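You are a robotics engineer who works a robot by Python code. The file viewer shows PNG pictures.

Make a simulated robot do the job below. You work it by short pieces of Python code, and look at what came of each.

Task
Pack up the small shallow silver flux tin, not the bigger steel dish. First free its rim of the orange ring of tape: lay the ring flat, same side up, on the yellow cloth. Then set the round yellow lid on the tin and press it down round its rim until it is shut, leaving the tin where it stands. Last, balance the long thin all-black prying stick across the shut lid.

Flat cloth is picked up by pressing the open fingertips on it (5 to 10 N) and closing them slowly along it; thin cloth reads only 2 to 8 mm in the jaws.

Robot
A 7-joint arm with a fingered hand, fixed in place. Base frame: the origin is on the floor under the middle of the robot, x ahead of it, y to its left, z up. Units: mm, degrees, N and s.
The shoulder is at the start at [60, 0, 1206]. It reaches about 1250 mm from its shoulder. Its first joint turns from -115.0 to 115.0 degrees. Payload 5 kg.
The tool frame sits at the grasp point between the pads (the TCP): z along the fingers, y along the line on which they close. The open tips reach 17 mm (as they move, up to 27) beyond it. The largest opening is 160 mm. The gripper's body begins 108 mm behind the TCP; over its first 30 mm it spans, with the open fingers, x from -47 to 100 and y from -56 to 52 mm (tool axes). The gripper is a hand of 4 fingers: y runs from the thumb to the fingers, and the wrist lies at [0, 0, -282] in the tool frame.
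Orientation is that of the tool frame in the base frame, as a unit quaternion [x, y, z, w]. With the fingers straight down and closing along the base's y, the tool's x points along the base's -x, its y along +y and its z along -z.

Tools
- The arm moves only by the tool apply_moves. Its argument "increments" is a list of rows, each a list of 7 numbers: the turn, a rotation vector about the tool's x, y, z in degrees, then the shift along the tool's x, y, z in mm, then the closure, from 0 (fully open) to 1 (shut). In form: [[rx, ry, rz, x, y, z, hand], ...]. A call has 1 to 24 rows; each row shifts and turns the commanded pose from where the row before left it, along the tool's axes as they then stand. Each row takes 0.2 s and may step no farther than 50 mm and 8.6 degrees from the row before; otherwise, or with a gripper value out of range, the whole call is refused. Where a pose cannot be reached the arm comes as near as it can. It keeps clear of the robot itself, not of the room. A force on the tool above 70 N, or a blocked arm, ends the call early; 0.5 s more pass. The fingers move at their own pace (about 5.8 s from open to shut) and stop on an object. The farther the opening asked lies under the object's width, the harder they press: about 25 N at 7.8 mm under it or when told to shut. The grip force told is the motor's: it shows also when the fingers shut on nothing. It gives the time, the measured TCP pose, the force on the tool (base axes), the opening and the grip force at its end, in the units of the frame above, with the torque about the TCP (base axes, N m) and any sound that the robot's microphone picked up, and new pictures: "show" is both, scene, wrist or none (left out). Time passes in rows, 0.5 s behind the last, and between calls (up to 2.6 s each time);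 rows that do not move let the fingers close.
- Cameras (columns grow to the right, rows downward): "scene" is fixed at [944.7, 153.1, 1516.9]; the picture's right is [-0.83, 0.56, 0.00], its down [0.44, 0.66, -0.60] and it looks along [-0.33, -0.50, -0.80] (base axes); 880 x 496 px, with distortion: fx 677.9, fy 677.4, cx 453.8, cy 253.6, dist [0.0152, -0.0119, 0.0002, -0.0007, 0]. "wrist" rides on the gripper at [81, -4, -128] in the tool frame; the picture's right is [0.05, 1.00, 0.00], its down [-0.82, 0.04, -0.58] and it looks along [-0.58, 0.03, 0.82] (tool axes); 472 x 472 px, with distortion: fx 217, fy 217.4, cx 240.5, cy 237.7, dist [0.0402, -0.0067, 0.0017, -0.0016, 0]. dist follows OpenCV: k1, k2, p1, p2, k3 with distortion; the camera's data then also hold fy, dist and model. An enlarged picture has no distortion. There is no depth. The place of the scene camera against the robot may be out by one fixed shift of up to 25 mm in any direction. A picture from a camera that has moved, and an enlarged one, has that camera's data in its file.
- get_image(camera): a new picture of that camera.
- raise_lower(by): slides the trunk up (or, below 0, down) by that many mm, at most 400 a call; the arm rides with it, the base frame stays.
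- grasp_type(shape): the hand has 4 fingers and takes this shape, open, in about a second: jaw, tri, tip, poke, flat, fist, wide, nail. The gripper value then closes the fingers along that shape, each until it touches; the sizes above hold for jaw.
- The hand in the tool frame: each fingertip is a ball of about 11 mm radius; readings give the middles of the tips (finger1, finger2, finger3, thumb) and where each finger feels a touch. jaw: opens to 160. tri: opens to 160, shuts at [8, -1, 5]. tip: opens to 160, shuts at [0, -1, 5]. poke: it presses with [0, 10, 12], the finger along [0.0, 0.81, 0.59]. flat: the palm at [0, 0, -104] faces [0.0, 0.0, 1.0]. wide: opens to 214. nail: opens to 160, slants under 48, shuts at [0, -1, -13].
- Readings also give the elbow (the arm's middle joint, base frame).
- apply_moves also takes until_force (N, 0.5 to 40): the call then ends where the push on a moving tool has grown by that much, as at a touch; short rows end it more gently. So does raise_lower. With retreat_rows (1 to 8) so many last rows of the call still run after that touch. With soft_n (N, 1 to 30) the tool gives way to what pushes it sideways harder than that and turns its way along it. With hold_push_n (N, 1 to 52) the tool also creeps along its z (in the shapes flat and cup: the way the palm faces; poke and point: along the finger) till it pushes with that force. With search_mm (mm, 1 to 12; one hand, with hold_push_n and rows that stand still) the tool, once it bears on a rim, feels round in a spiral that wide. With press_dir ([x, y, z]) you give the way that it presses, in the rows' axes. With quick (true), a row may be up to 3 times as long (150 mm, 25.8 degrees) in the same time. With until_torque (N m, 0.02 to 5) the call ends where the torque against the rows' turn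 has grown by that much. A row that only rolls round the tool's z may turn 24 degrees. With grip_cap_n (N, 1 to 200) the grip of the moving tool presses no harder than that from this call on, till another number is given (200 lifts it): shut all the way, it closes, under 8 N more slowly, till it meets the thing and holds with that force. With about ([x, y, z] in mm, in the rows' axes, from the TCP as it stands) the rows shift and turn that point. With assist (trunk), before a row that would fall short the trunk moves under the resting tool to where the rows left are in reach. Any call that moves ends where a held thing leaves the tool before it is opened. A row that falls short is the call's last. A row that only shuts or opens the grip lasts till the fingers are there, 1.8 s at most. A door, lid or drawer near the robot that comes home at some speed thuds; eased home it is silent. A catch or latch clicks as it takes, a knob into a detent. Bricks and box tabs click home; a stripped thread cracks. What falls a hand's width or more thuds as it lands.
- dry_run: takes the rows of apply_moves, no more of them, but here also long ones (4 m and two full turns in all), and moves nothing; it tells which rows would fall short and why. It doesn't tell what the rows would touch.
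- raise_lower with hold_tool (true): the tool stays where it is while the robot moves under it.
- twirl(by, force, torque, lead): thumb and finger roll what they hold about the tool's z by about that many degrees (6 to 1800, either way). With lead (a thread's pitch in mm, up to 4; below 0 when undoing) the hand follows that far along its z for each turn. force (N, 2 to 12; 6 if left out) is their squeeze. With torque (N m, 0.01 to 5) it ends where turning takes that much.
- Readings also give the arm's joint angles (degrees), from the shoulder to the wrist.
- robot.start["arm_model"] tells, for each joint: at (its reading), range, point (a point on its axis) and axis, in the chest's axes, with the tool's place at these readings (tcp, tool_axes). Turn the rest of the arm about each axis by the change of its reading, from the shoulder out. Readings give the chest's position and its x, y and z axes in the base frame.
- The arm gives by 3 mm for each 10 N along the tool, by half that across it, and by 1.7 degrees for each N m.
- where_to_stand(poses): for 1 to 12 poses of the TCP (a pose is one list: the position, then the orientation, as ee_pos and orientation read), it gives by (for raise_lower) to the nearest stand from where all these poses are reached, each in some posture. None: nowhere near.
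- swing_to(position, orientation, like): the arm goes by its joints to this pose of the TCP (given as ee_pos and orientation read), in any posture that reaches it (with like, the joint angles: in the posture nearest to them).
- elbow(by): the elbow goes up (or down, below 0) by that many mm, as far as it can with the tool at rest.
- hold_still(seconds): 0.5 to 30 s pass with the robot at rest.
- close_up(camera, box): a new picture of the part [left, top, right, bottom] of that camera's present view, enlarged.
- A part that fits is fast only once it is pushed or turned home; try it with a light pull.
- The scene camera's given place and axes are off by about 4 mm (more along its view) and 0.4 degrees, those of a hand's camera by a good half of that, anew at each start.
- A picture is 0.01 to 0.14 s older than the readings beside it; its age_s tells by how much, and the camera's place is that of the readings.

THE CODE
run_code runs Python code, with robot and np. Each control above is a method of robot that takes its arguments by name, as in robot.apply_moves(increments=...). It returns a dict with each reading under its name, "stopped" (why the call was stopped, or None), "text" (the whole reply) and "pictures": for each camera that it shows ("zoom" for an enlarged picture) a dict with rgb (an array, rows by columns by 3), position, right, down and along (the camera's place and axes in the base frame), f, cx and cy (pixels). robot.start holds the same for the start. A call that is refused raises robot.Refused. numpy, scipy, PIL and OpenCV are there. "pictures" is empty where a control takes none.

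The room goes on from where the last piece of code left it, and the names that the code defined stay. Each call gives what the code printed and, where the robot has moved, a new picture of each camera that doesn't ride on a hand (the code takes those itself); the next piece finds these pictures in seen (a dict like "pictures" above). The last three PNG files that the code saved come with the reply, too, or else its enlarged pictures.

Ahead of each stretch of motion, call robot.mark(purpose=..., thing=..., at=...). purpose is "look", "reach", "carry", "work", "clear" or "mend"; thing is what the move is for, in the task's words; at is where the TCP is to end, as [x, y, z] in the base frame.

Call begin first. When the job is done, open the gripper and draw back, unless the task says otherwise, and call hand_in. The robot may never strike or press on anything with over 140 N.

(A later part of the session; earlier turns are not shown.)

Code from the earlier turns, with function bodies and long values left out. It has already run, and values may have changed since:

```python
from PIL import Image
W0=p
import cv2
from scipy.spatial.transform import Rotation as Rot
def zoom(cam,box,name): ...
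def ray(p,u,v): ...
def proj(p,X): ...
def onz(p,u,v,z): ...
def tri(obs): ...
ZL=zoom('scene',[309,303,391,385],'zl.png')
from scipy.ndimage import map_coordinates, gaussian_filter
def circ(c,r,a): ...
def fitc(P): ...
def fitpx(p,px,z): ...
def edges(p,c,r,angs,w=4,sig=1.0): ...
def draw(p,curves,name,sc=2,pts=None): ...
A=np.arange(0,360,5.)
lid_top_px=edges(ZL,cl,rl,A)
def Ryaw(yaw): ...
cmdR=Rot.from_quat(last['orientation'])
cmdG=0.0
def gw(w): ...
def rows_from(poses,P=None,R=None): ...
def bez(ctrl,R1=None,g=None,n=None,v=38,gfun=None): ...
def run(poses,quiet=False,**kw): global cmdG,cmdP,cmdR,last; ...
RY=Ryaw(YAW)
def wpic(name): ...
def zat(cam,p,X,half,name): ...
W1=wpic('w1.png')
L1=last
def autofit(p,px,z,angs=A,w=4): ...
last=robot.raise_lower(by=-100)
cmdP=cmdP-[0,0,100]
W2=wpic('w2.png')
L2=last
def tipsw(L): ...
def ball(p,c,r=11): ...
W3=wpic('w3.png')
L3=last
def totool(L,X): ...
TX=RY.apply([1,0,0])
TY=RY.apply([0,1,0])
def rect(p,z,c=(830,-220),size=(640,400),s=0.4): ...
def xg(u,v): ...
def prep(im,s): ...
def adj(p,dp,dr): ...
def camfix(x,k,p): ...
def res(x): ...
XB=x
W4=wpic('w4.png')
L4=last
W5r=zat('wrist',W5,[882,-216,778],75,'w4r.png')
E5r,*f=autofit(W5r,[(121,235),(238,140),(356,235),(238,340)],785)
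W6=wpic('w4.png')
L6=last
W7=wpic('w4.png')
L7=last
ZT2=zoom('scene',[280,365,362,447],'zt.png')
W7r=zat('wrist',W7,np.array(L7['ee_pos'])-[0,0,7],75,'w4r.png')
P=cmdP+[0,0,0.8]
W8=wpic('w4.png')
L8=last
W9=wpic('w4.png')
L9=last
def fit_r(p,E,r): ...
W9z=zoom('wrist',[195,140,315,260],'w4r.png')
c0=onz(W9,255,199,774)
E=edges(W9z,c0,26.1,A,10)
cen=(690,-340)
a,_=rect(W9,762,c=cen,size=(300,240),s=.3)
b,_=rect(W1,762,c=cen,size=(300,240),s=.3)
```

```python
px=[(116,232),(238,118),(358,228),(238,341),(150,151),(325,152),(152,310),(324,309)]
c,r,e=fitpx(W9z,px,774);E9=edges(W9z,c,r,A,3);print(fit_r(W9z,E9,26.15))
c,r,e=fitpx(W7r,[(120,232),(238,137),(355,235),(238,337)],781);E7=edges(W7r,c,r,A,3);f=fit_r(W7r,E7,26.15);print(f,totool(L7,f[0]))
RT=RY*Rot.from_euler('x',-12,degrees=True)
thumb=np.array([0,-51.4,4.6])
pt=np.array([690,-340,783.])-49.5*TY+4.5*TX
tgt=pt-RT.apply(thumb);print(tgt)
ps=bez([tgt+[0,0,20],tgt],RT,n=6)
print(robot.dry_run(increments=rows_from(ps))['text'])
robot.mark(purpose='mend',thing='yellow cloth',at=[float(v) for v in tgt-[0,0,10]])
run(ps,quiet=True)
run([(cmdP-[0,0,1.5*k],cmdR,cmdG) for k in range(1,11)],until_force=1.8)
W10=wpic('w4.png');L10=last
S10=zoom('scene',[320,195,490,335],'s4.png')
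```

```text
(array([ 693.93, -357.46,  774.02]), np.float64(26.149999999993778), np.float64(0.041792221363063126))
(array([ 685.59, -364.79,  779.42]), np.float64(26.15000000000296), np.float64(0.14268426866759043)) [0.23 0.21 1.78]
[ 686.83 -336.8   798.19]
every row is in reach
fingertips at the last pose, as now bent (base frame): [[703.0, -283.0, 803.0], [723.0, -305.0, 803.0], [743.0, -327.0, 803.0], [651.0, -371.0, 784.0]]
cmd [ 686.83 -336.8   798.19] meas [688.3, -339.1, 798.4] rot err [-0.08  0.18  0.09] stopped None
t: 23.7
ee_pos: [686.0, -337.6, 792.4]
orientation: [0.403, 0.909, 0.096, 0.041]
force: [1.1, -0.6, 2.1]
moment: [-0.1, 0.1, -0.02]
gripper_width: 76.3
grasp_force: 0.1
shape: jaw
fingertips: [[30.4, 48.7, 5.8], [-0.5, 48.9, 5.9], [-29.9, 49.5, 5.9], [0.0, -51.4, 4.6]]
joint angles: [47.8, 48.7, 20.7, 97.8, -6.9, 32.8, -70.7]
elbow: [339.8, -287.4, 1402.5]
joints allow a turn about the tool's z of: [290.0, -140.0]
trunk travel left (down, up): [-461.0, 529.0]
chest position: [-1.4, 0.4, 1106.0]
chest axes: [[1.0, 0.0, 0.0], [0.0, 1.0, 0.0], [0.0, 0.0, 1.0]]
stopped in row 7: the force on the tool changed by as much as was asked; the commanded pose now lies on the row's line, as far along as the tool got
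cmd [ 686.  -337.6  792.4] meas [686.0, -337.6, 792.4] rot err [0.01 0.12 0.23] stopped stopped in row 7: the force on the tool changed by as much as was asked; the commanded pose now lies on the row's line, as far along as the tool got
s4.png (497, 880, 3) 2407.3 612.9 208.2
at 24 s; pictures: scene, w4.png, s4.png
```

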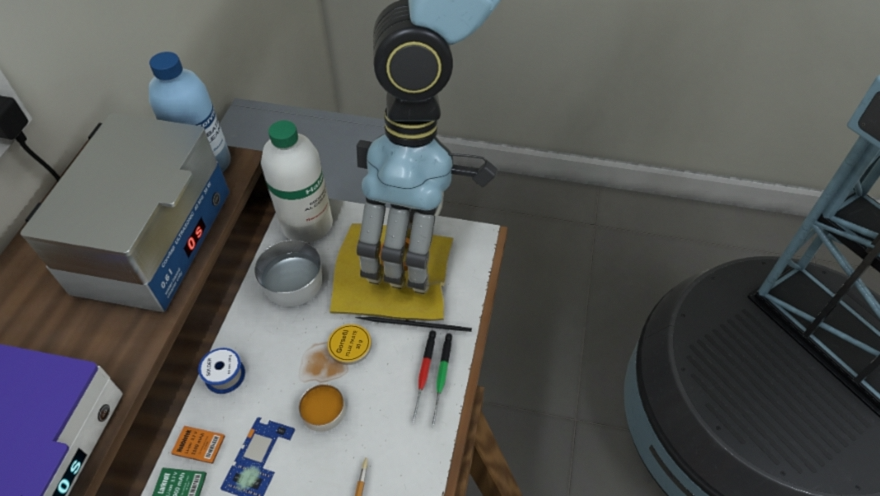

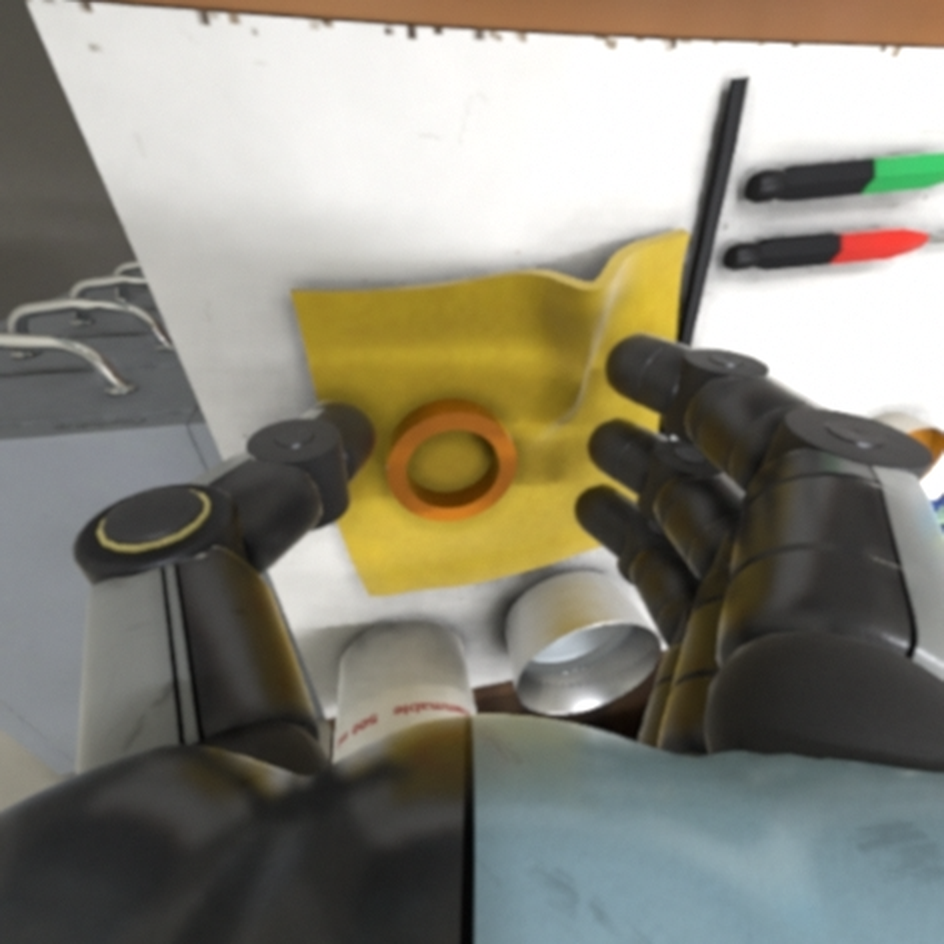

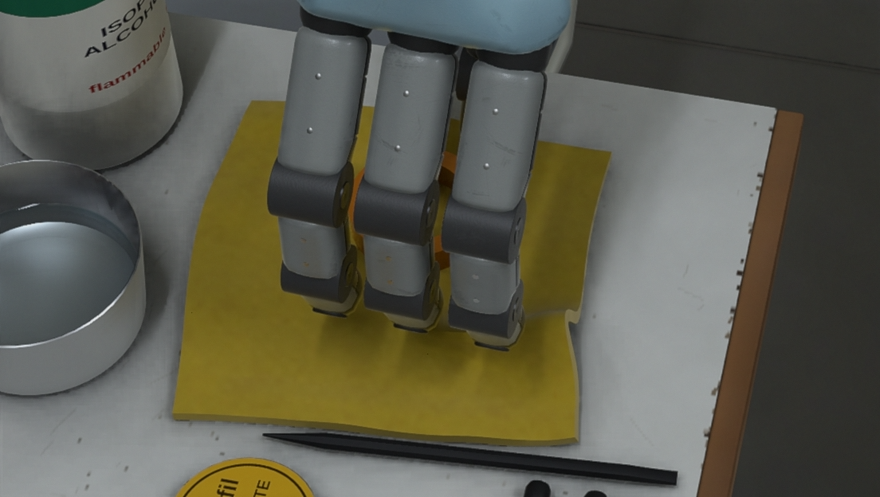

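```python
tgt=cmdP-28*TY
robot.mark(purpose='mend',thing='yellow cloth',at=[float(v) for v in tgt])
run(bez([tgt],n=8))
W11=wpic('w4.png');L11=last
S11=zoom('scene',[320,195,490,335],'s4.png')
```

```text
t: 25.8
ee_pos: [666.7, -356.8, 791.7]
orientation: [0.402, 0.91, 0.096, 0.041]
force: [0.5, -0.1, 1.7]
moment: [-0.05, 0.04, 0.0]
gripper_width: 76.3
grasp_force: 0.1
shape: jaw
fingertips: [[30.4, 48.7, 5.8], [-0.5, 48.9, 5.9], [-29.9, 49.5, 5.9], [0.0, -51.4, 4.6]]
joint angles: [50.4, 48.3, 21.1, 98.9, -7.1, 32.6, -72.7]
elbow: [325.2, -299.0, 1406.9]
joints allow a turn about the tool's z of: [300.0, -140.0]
trunk travel left (down, up): [-461.0, 529.0]
chest position: [-1.3, 0.4, 1106.0]
chest axes: [[1.0, 0.0, 0.0], [0.0, 1.0, 0.0001], [0.0, -0.0001, 1.0]]
cmd [ 665.32 -356.48  792.4 ] meas [666.7, -356.8, 791.7] rot err [0.02 0.13 0.08] stopped None
s4.png (497, 880, 3) 2407.3 612.9 208.2
at 26 s; pictures: scene, w4.png, s4.png
```

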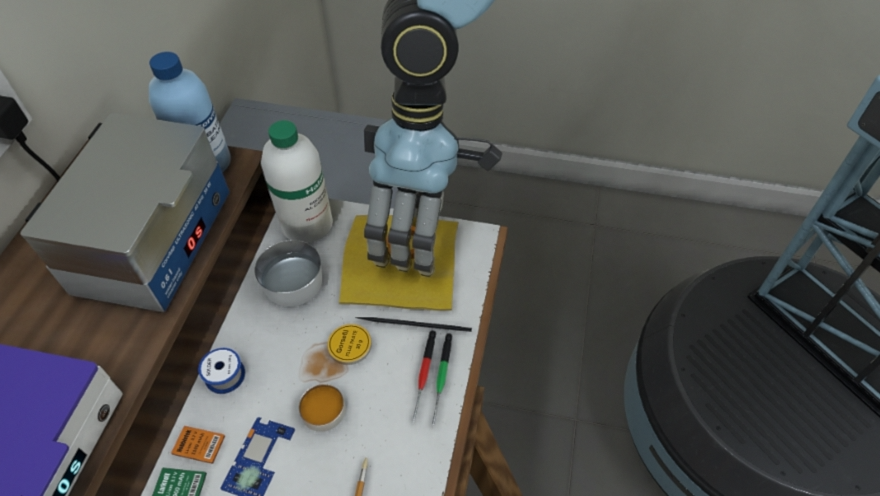

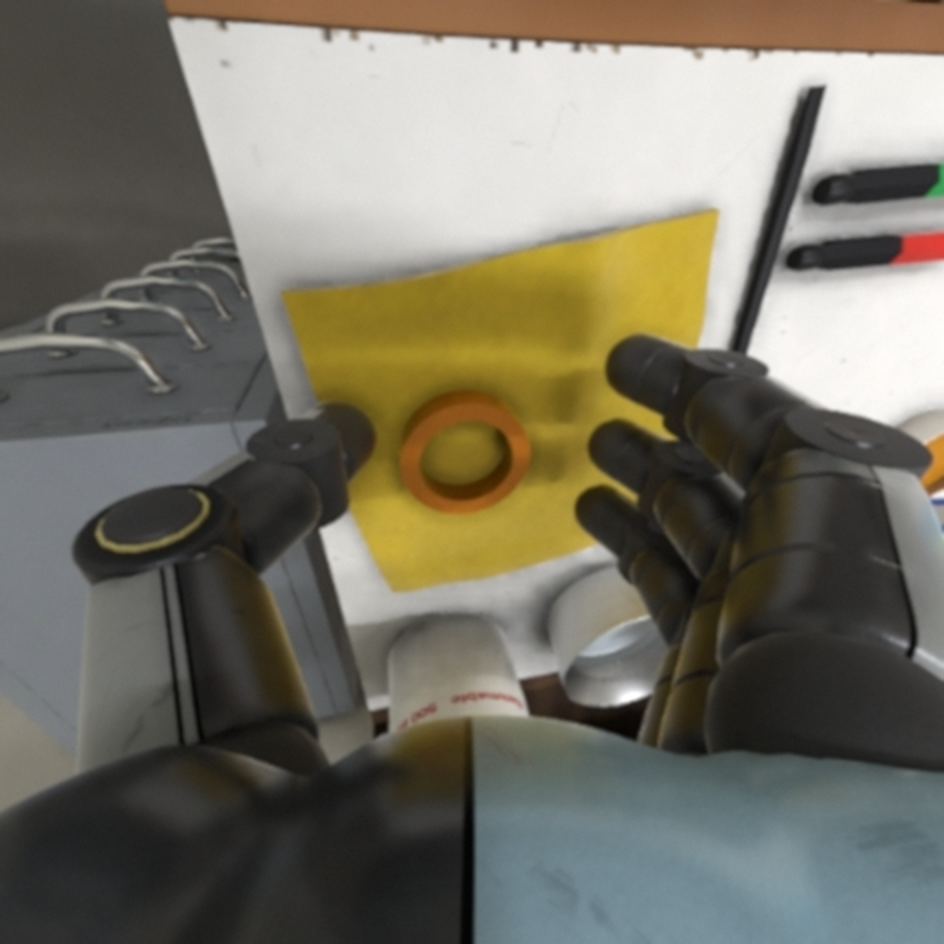

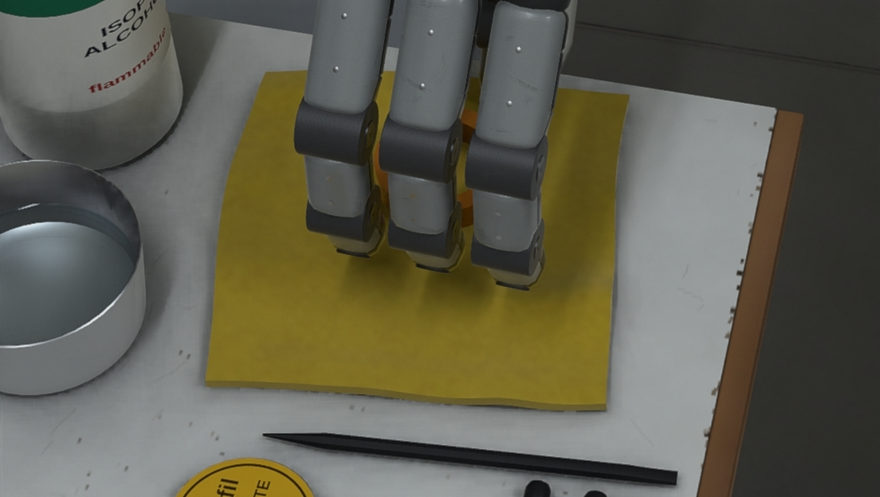

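```python
DS=XB[30:33]+[0,0,2.8];DRS=XB[33:36]
def sc(p): return adj(p,DS,DRS)
TZ=759.6
LID=fitpx(sc(ZL),lid_top_px,TZ+7.3);print('lid',LID);LID=LID[0]
def rel(X): d=np.array(X)-LID;return np.array([d@TX,d@TY,X[2]-TZ])
for h in (35,40,45):
    c,r,e=fitpx(sc(S11),[(0,166),(40,161),(100,178),(135,215),(145,260),(125,305),(70,338),(10,347)],TZ+h);print('dish rim',h,rel(c),r,e)
c,r,e=fitpx(sc(S11),[(0,391),(35,394),(85,383),(125,352),(144,315)],TZ);print('dish base',rel(c),r,e)
st=onz(sc(S11),263,435,TZ+2.5);se=onz(sc(S11),677,478,TZ+2.5);print('stick',st,se,rel(st),rel(se),np.linalg.norm(st-se))
Et,c,r,e=autofit(sc(ZT2),[(304,255),(455,114),(578,225),(425,366)],TZ+16.5,w=3);print('tin',c,r,e,rel(c));TIN=c
print('tin base',fitpx(sc(ZT2),[(385,394),(440,404),(495,394),(540,367),(575,322),(590,265)],TZ))
for yaw in (20,30,40):
    R=Ryaw(yaw)
    print(yaw,[rel(LID+[0,0,9]+R.apply(v)) for v in ([30,49,6],[-30,49,6],[0,-51,4],[12,-71,-14],[-12,-71,-14])])
ZS=zoom('scene',[350,305,420,345],'a.png')
ZS2=zoom('scene',[410,305,480,345],'b.png')
ZW=zoom('wrist',[350,30,440,120],'c.png')
```

```text
lid (array([ 814.14, -276.  ,  766.9 ]), np.float64(26.6239880216738), np.float64(0.0440562913468787))
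dish rim 35 [-104.23  -73.6    35.  ] 42.40018439372106 1.2521978117491837
dish rim 40 [-101.92  -70.45   40.  ] 42.10252029480421 1.2434069458922716
dish rim 45 [-99.6 -67.3  45. ] 41.80485619588164 1.2346160800353962
dish base [-104.29  -72.49    0.  ] 37.63972347567851 0.1775509016639002
stick [ 789.5  -306.62  762.1 ] [ 675.05 -209.06  762.1 ] [ -5.99 -38.84   2.5 ] [143.22 -57.58   2.5 ] 150.38580618811068
tin [ 880.95 -216.69  776.1 ] 25.420370122129576 0.18209383889609806 [-1.25 89.33 16.5 ]
tin base (array([ 881.28, -216.46,  759.6 ]), np.float64(26.07499368783184), np.float64(0.07703327417039513))
20 [array([56.73, -9.06, 10.3 ]), array([33.87, 46.41, 10.3 ]), array([-47.15, -19.43,  12.3 ]), array([-61.07, -38.15,  30.3 ]), array([-70.22, -15.96,  30.3 ])]
30 [array([ 54.3 , -18.78,  10.3 ]), array([41.41, 39.82, 10.3 ]), array([-49.81, -10.95,  12.3 ]), array([-66.77, -26.97,  30.3 ]), array([-71.92,  -3.53,  30.3 ])]
40 [array([ 50.21, -27.92,  10.3 ]), array([47.7 , 32.03, 10.3 ]), array([-50.96,  -2.14,  12.3 ]), array([-70.44, -14.96,  30.3 ]), array([-71.44,   9.02,  30.3 ])]
a.png (497, 880, 3) 8418.3 1293.8 -638.4
b.png (497, 880, 3) 8418.3 548.7 -638.4
c.png (472, 472, 3) 1172.4 -575.8 1088.9
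at 26 s; pictures: a.png, b.png, c.png
```

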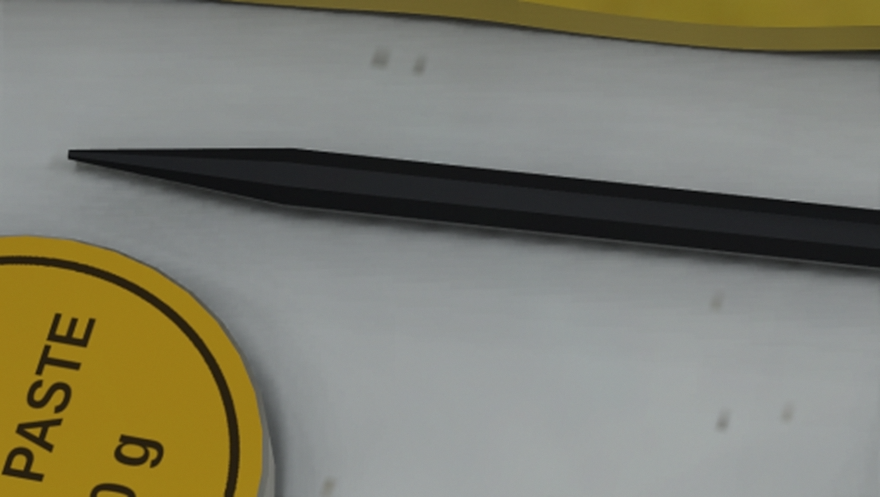

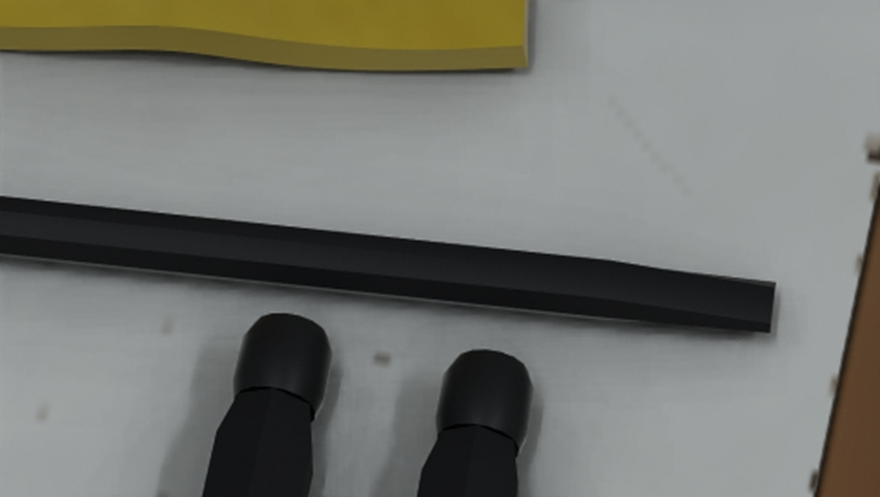

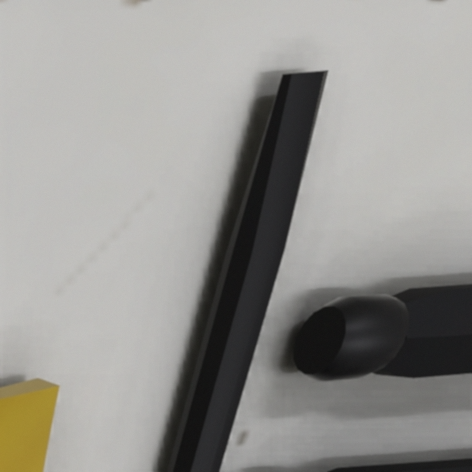

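```python
R30=Ryaw(30)
tgt=np.array([LID[0],LID[1],797.])-R30.apply([-0.4,0.8,0])
ps=bez([cmdP+[0,0,40],cmdP+[0,0,60],tgt+[0,0,60],tgt],R30)
for p,r,g in ps[:7]+ps[-5:]: print(rel(p+r.apply(thumb)),rel(p+r.apply([-30,49,6])))
print(len(ps),robot.dry_run(increments=rows_from(ps))['text'])
robot.mark(purpose='reach',thing='round yellow lid',at=[float(tgt[0]),float(tgt[1]),777])
run(ps)
W12=wpic('w4.png');L12=last
W12l=zat('wrist',W12,LID,62,'w4r.png')
S12=zoom('scene',[300,300,400,390],'s4.png')
```

```text
[  40.4  -213.5    19.34] [  11.43 -114.67   38.74]
[  38.83 -213.47   24.46] [  12.95 -113.74   43.56]
[  36.17 -212.87   32.81] [  15.37 -111.85   51.38]
[  32.05 -209.8    43.77] [  18.24 -107.46   61.56]
[  25.84 -201.08   54.81] [ 20.74 -97.75  71.57]
[  17.75 -186.65   63.  ] [ 22.79 -83.12  78.46]
[   8.6  -168.64   68.32] [ 24.79 -66.04  82.22]
[-45.79 -29.74  53.91] [36.69 34.89 55.16]
[-48.7  -19.76  46.08] [37.96 39.17 46.18]
[-50.19 -14.37  39.04] [39.28 40.18 38.3 ]
[-50.76 -12.16  34.39] [40.33 39.64 33.15]
[-50.9 -11.6  32.8] [40.72 39.26 31.4 ]
18 every row is in reach
fingertips at the last pose, as now bent (base frame): [[764.0, -250.0, 789.0], [790.0, -235.0, 789.0], [816.0, -220.0, 789.0], [840.0, -321.0, 791.0]]
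t: 29.8
ee_pos: [814.8, -277.5, 795.4]
orientation: [-0.259, 0.966, 0.002, 0.0]
force: [-0.6, -0.2, 0.5]
moment: [0.0, 0.0, -0.01]
gripper_width: 76.2
grasp_force: 0.0
shape: jaw
fingertips: [[30.4, 48.7, 5.8], [-0.5, 48.9, 5.9], [-29.9, 49.5, 5.9], [0.0, -51.4, 4.6]]
joint angles: [37.8, 59.3, 30.2, 77.1, -32.8, 52.5, -119.7]
elbow: [427.3, -256.8, 1328.0]
joints allow a turn about the tool's z of: [340.0, -60.0]
trunk travel left (down, up): [-461.0, 529.0]
chest position: [-1.3, 0.5, 1106.0]
chest axes: [[1.0, 0.0, -0.0001], [0.0, 1.0, 0.0], [0.0001, 0.0, 1.0]]
cmd [ 814.2  -276.89  797.  ] meas [814.8, -277.5, 795.4] rot err [-0.22 -0.06 -0.02] stopped None
w4r.png (472, 472, 3) 829.2 229.9 348.5
s4.png (497, 880, 3) 3747.5 1012.8 -256.5
at 30 s; pictures: scene, w4.png, w4r.png, s4.png
```

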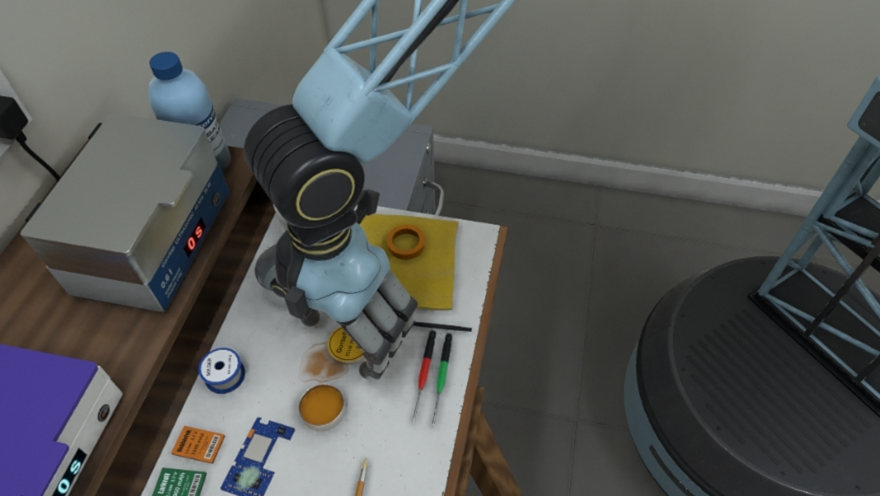

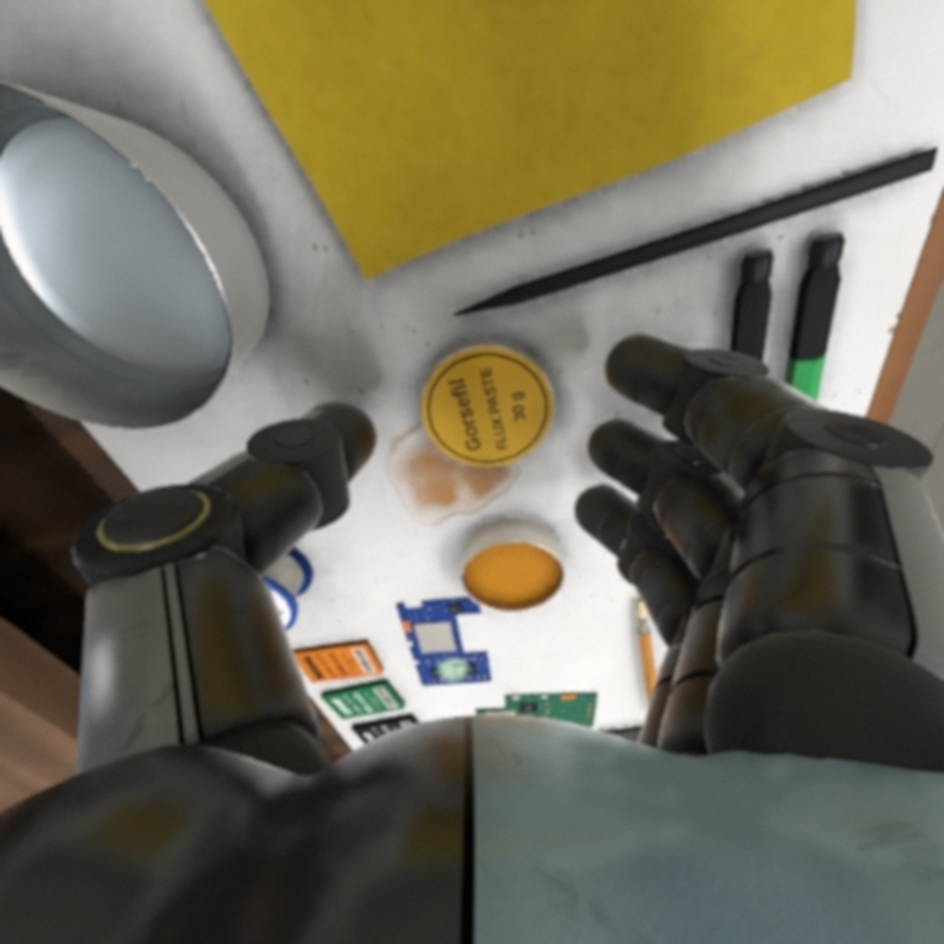

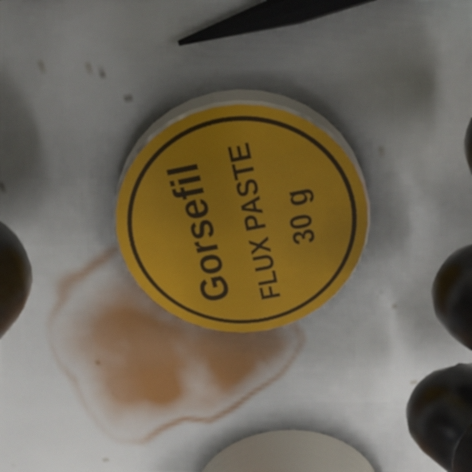

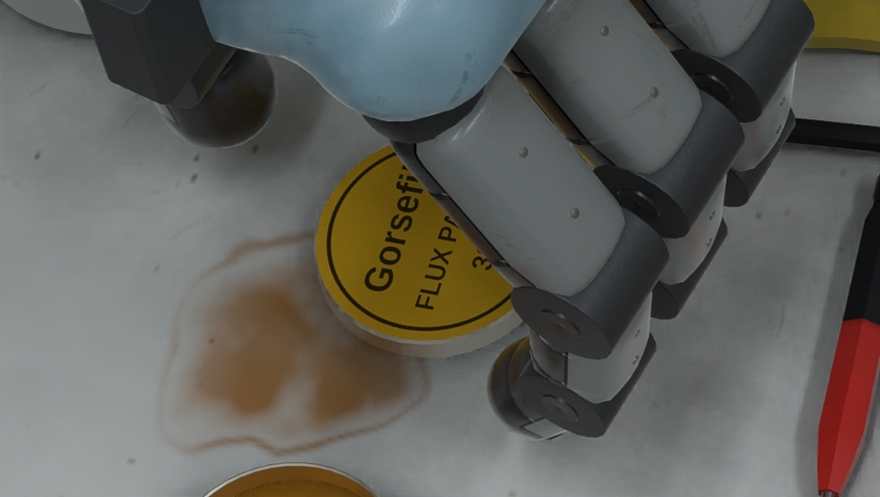

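```python
WL=[(W0,robot.start),(W1,L1),(W2,L2),(W3,L3),(W4,L4),(W6,L6),(W7,L7),(W8,L8),(W9,L9),(W10,L10),(W11,L11),(W12,L12)]
CP=np.array([totool(L,W['position']) for W,L in WL]);print(CP.mean(0),CP.std(0));CP=CP.mean(0)
CRs=Rot.concatenate([Rot.from_quat(L['orientation']).inv()*Rot.from_matrix(np.array([W['right'],W['down'],W['along']]).T) for W,L in WL])
CR=CRs.mean();print((CR.inv()*CRs).as_rotvec(degrees=True).std(0))
# hand frame: like the tool frame but z up (x_h=x_t, y_h=-y_t, z_h=-z_t)
FL=np.diag([1,-1,-1.])
def hf(p):
    q=dict(p);q['position']=FL@CP;M=FL@CR.as_matrix();q['right'],q['down'],q['along']=M.T;return q
def dark(p,c,r,angs,w=4,sig=1.0):
    im=gaussian_filter(p['rgb'][...,:2].astype(float).sum(2),sig);angs=np.array(angs,float)
    q=proj(p,circ(c,r,angs));t=proj(p,circ(c,r,angs+0.5))-q;t/=np.linalg.norm(t,axis=1)[:,None]
    n=np.stack([t[:,1],-t[:,0]],1);s=np.arange(-w,w+.01,.05);out=[]
    for qq,nn in zip(q,n):
        L=qq+s[:,None]*nn;out.append(L[np.argmin(map_coordinates(im,[L[:,1],L[:,0]],order=3,mode='nearest'))])
    return np.array(out)
Eb=dark(sc(ZL),LID,24,A,6);cb,RB,e=fitpx(sc(ZL),Eb,LID[2]);print('black ring',cb,RB,e)
h=hf(W12l);c,r,e=fitpx(h,[(129,220),(242,119),(354,218),(242,322)],-30)
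E=dark(h,c,r,A);print('lid in hand',fit_r(h,E,RB),'world',fit_r(W12l,E,RB))
W12t=zat('wrist',W12,TIN-[0,0,6],40,'a.png')
print('ring in hand',fit_r(hf(W5r),E5r,26.0),fit_r(hf(W7r),E7,26.0))
```

```text
[  80.66   -4.36 -127.94] [0.75 0.79 0.5 ]
[0.06 0.06 0.06]
black ring [ 814.1  -275.96  766.9 ] 23.78451231516122 0.01753577001239993
lid in hand (array([161.18,  11.  , 286.34]), np.float64(23.78451231516121), np.float64(0.015915680536032397)) world (array([ 813.24, -276.01,  764.47]), np.float64(23.784512315153574), np.float64(0.017532128403602777))
a.png (472, 472, 3) 1282.8 150.3 -46.8
ring in hand (array([161.08,  10.02, 256.38]), np.float64(25.99999999999993), np.float64(0.10041585159103038)) (array([161.11,   9.95, 256.2 ]), np.float64(26.00000000000042), np.float64(0.12621829787140088))
at 30 s; pictures: a.png
```

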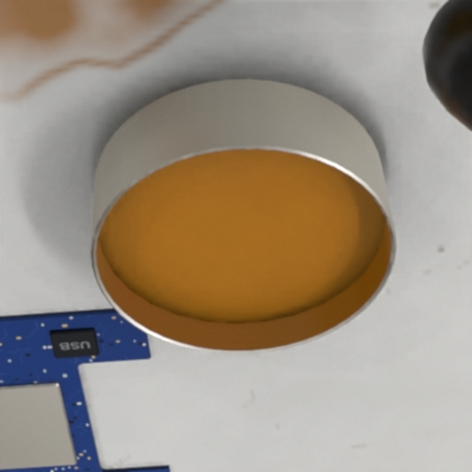

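```python
def fit_r(p,E,r):
    h=p['position'][2];z0=h-150;c,rr,e=fitpx(p,E,z0);z=h-(h-z0)*r/rr
    return fitpx(p,E,z)
print(fit_r(h,E,RB),fit_r(hf(W5r),E5r,26.0))
tgt=cmdP+R30.apply([0,1.0,0])-[0,0,13]
robot.mark(purpose='reach',thing='round yellow lid',at=[float(tgt[0]),float(tgt[1]),777])
ps=bez([tgt],n=4)+[(tgt-[0,0,1.2*k],cmdR,cmdG) for k in range(1,10)]
run(ps,until_force=1.8)
W13=wpic('w4.png');L13=last
W13l=zat('wrist',W13,LID,75,'w4r.png')
def lid_in_hand(Z,guess):
    h=hf(Z);E=dark(h,np.array(guess,float),RB,A,9);c,r,e=fit_r(h,E,RB)
    E=dark(h,c,RB,A,4);return fit_r(h,E,RB),E
print(lid_in_hand(W13l,[0,-1.3,-11.5])[0])
```

```text
(array([  0.14,  -2.28, -30.47]), np.float64(23.784512315161223), np.float64(0.015915680536032657)) (array([ 0.24, -1.31, -0.51]), np.float64(26.000000000000007), np.float64(0.10041585159102989))
t: 32.0
ee_pos: [814.6, -275.4, 778.0]
orientation: [-0.259, 0.966, 0.002, 0.0]
force: [0.3, -0.9, 1.5]
moment: [0.04, -0.03, 0.02]
gripper_width: 76.2
grasp_force: 0.1
shape: jaw
fingertips: [[30.4, 48.7, 5.8], [-0.5, 48.9, 5.9], [-29.9, 49.5, 5.9], [0.0, -51.4, 4.6]]
touch: [-, -, [-28.6, 50.2, 18.4], -]
joint angles: [37.5, 60.3, 29.7, 77.2, -33.2, 51.3, -119.4]
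elbow: [430.0, -256.3, 1320.8]
joints allow a turn about the tool's z of: [350.0, -60.0]
trunk travel left (down, up): [-461.0, 529.0]
chest position: [-1.3, 0.4, 1106.0]
chest axes: [[1.0, 0.0, -0.0001], [0.0, 1.0, 0.0001], [0.0001, -0.0001, 1.0]]
stopped in row 9: the force on the tool changed by as much as was asked; the commanded pose now lies on the row's line, as far along as the tool got
cmd [ 814.6 -275.4  778. ] meas [814.6, -275.4, 778.0] rot err [-0.22 -0.06 -0.02] stopped stopped in row 9: the force on the tool changed by as much as was asked; the commanded pose now lies on the row's line, as far along as the tool got
w4r.png (472, 472, 3) 686.2 237.0 300.7
(array([  0.02,  -1.04, -13.89]), np.float64(23.78451231516122), np.float64(0.01692896619297415))
at 32 s; pictures: scene, w4.png, w4r.png
```

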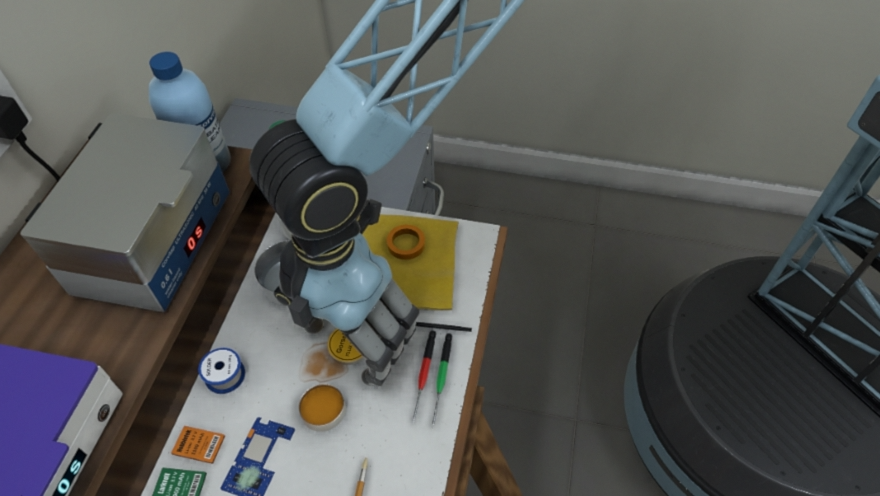

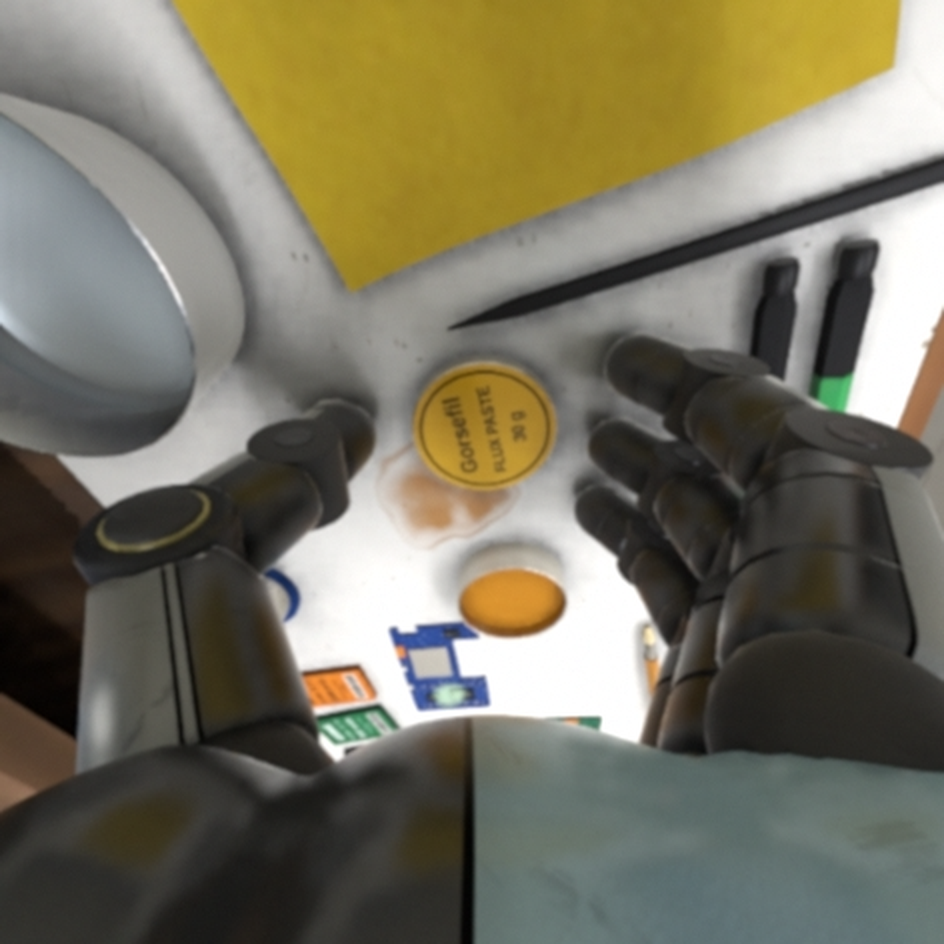

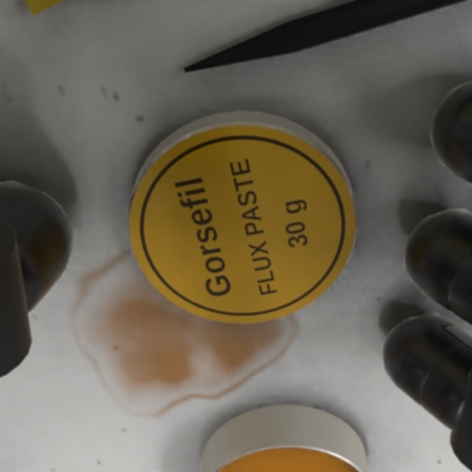

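```python
robot.mark(purpose='reach',thing='round yellow lid',at=[float(v) for v in cmdP])
run([(cmdP,cmdR,1.0)]*13,grip_cap_n=8)
W14=wpic('w4.png');L14=last
W14l=zat('wrist',W14,LID,75,'w4r.png')
print(lid_in_hand(W14l,[0,-1.3,-13.9])[0])
S14=zoom('scene',[300,300,400,390],'s4.png')
```

```text
t: 37.6
ee_pos: [814.2, -276.1, 778.6]
orientation: [-0.259, 0.966, 0.001, 0.0]
force: [0.1, 0.9, 3.8]
mean force: [0.04, 0.12, 2.02]
moment: [-0.07, -0.04, 0.03]
gripper_width: 31.5
grasp_force: 5.2
shape: jaw
fingertips: [[30.5, 12.8, 5.9], [-0.2, 30.6, 6.0], [-30.2, 10.3, 5.5], [0.2, -34.9, 2.3]]
touch: [[24.1, 10.9, 14.3], -, [-23.8, 6.6, 16.4], [0.6, -29.8, 12.6]]
joint angles: [37.4, 60.2, 29.6, 77.3, -33.3, 51.2, -119.2]
elbow: [431.2, -257.5, 1322.3]
joints allow a turn about the tool's z of: [350.0, -60.0]
trunk travel left (down, up): [-461.0, 529.0]
chest position: [-1.4, 0.5, 1106.0]
chest axes: [[1.0, 0.0, 0.0001], [0.0, 1.0, 0.0], [-0.0001, 0.0, 1.0]]
cmd [ 814.6 -275.4  778. ] meas [814.2, -276.1, 778.6] rot err [-0.11 -0.03 -0.02] stopped None
w4r.png (472, 472, 3) 686.2 237.0 297.7
(array([ 3.61, -0.58, -8.47]), np.float64(23.78451231516122), np.float64(0.7828037988401587))
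s4.png (497, 880, 3) 3747.5 1012.8 -256.5
at 38 s; pictures: scene, w4.png, w4r.png, s4.png
```

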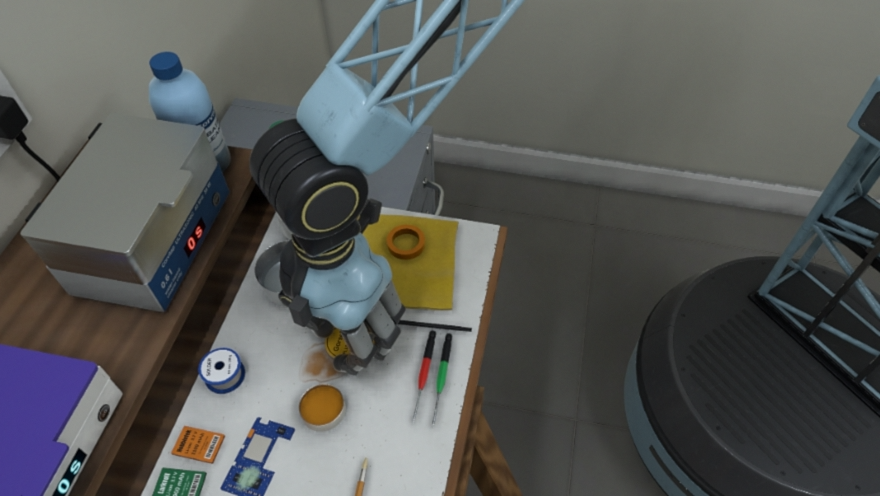

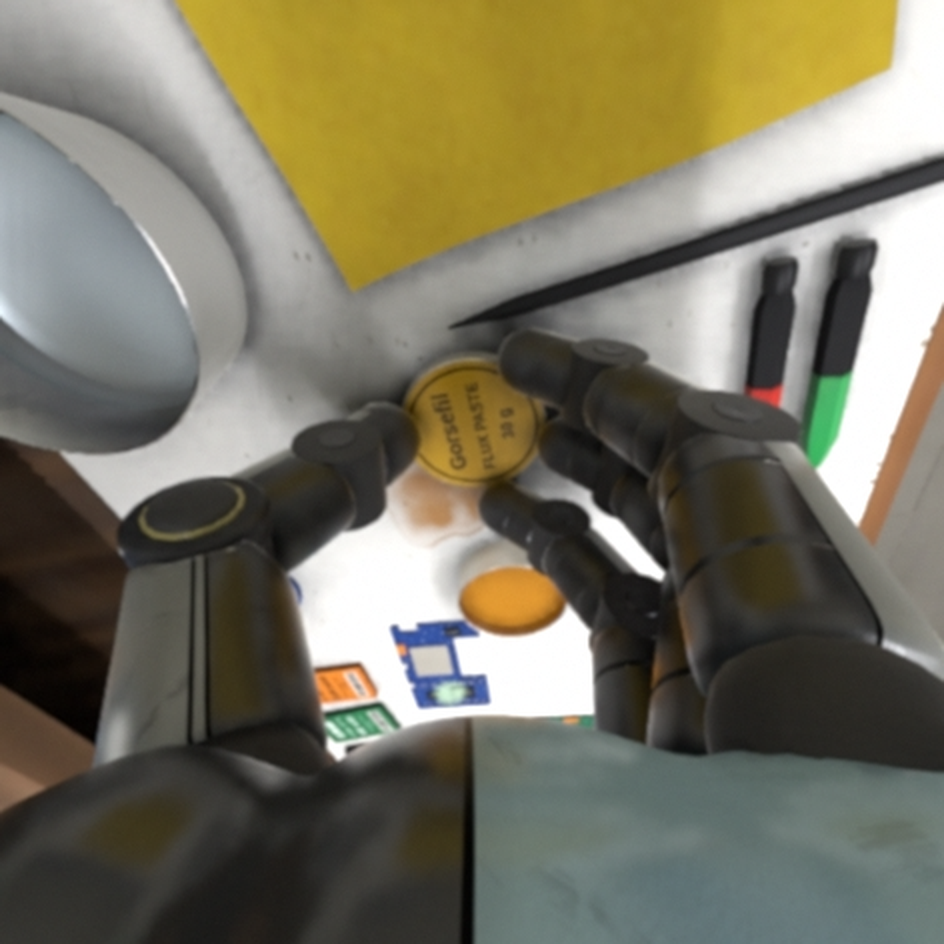

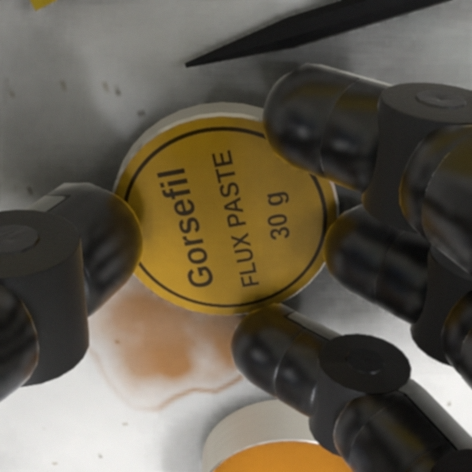

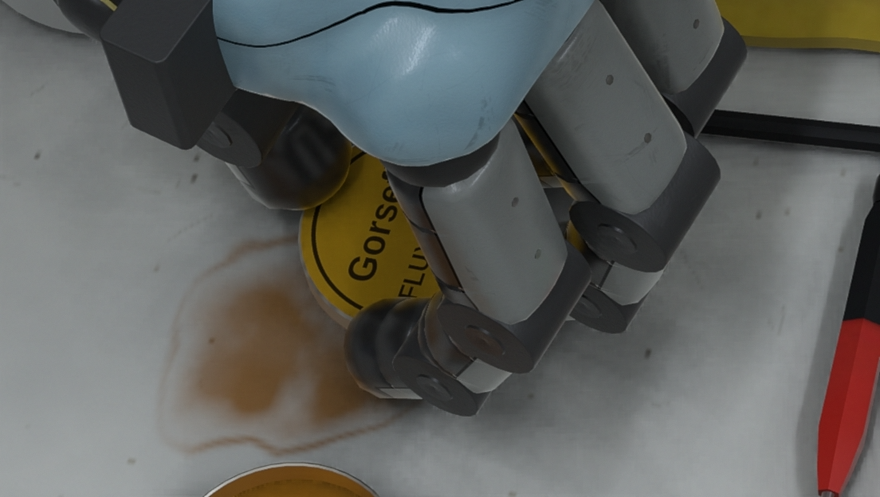

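```python
S14t=zoom('scene',[295,310,385,365],'a.png')
W14t=zoom('wrist',[160,170,240,250],'b.png')
def bright(p,name,g=0.55,sc_=2):
    im=(255*(p['rgb']/255.)**g).astype('u1');Image.fromarray(cv2.resize(im,None,fx=sc_,fy=sc_,interpolation=cv2.INTER_CUBIC)).save(name)
bright(S14t,'a.png');bright(W14t,'b.png')
q_=dict(sc(S14t));q_['rgb']=(255*(q_['rgb']/255.)**.55).astype('u1')
draw(q_,[ball(q_,t,r) for t,r in zip(tipsw(L14),(10,10,10,12))],'c.png')
```

```text
a.png (497, 880, 3) 6128.1 1467.4 -509.4
b.png (472, 472, 3) 1285.3 474.0 399.1
at 38 s; pictures: a.png, b.png, c.png
```

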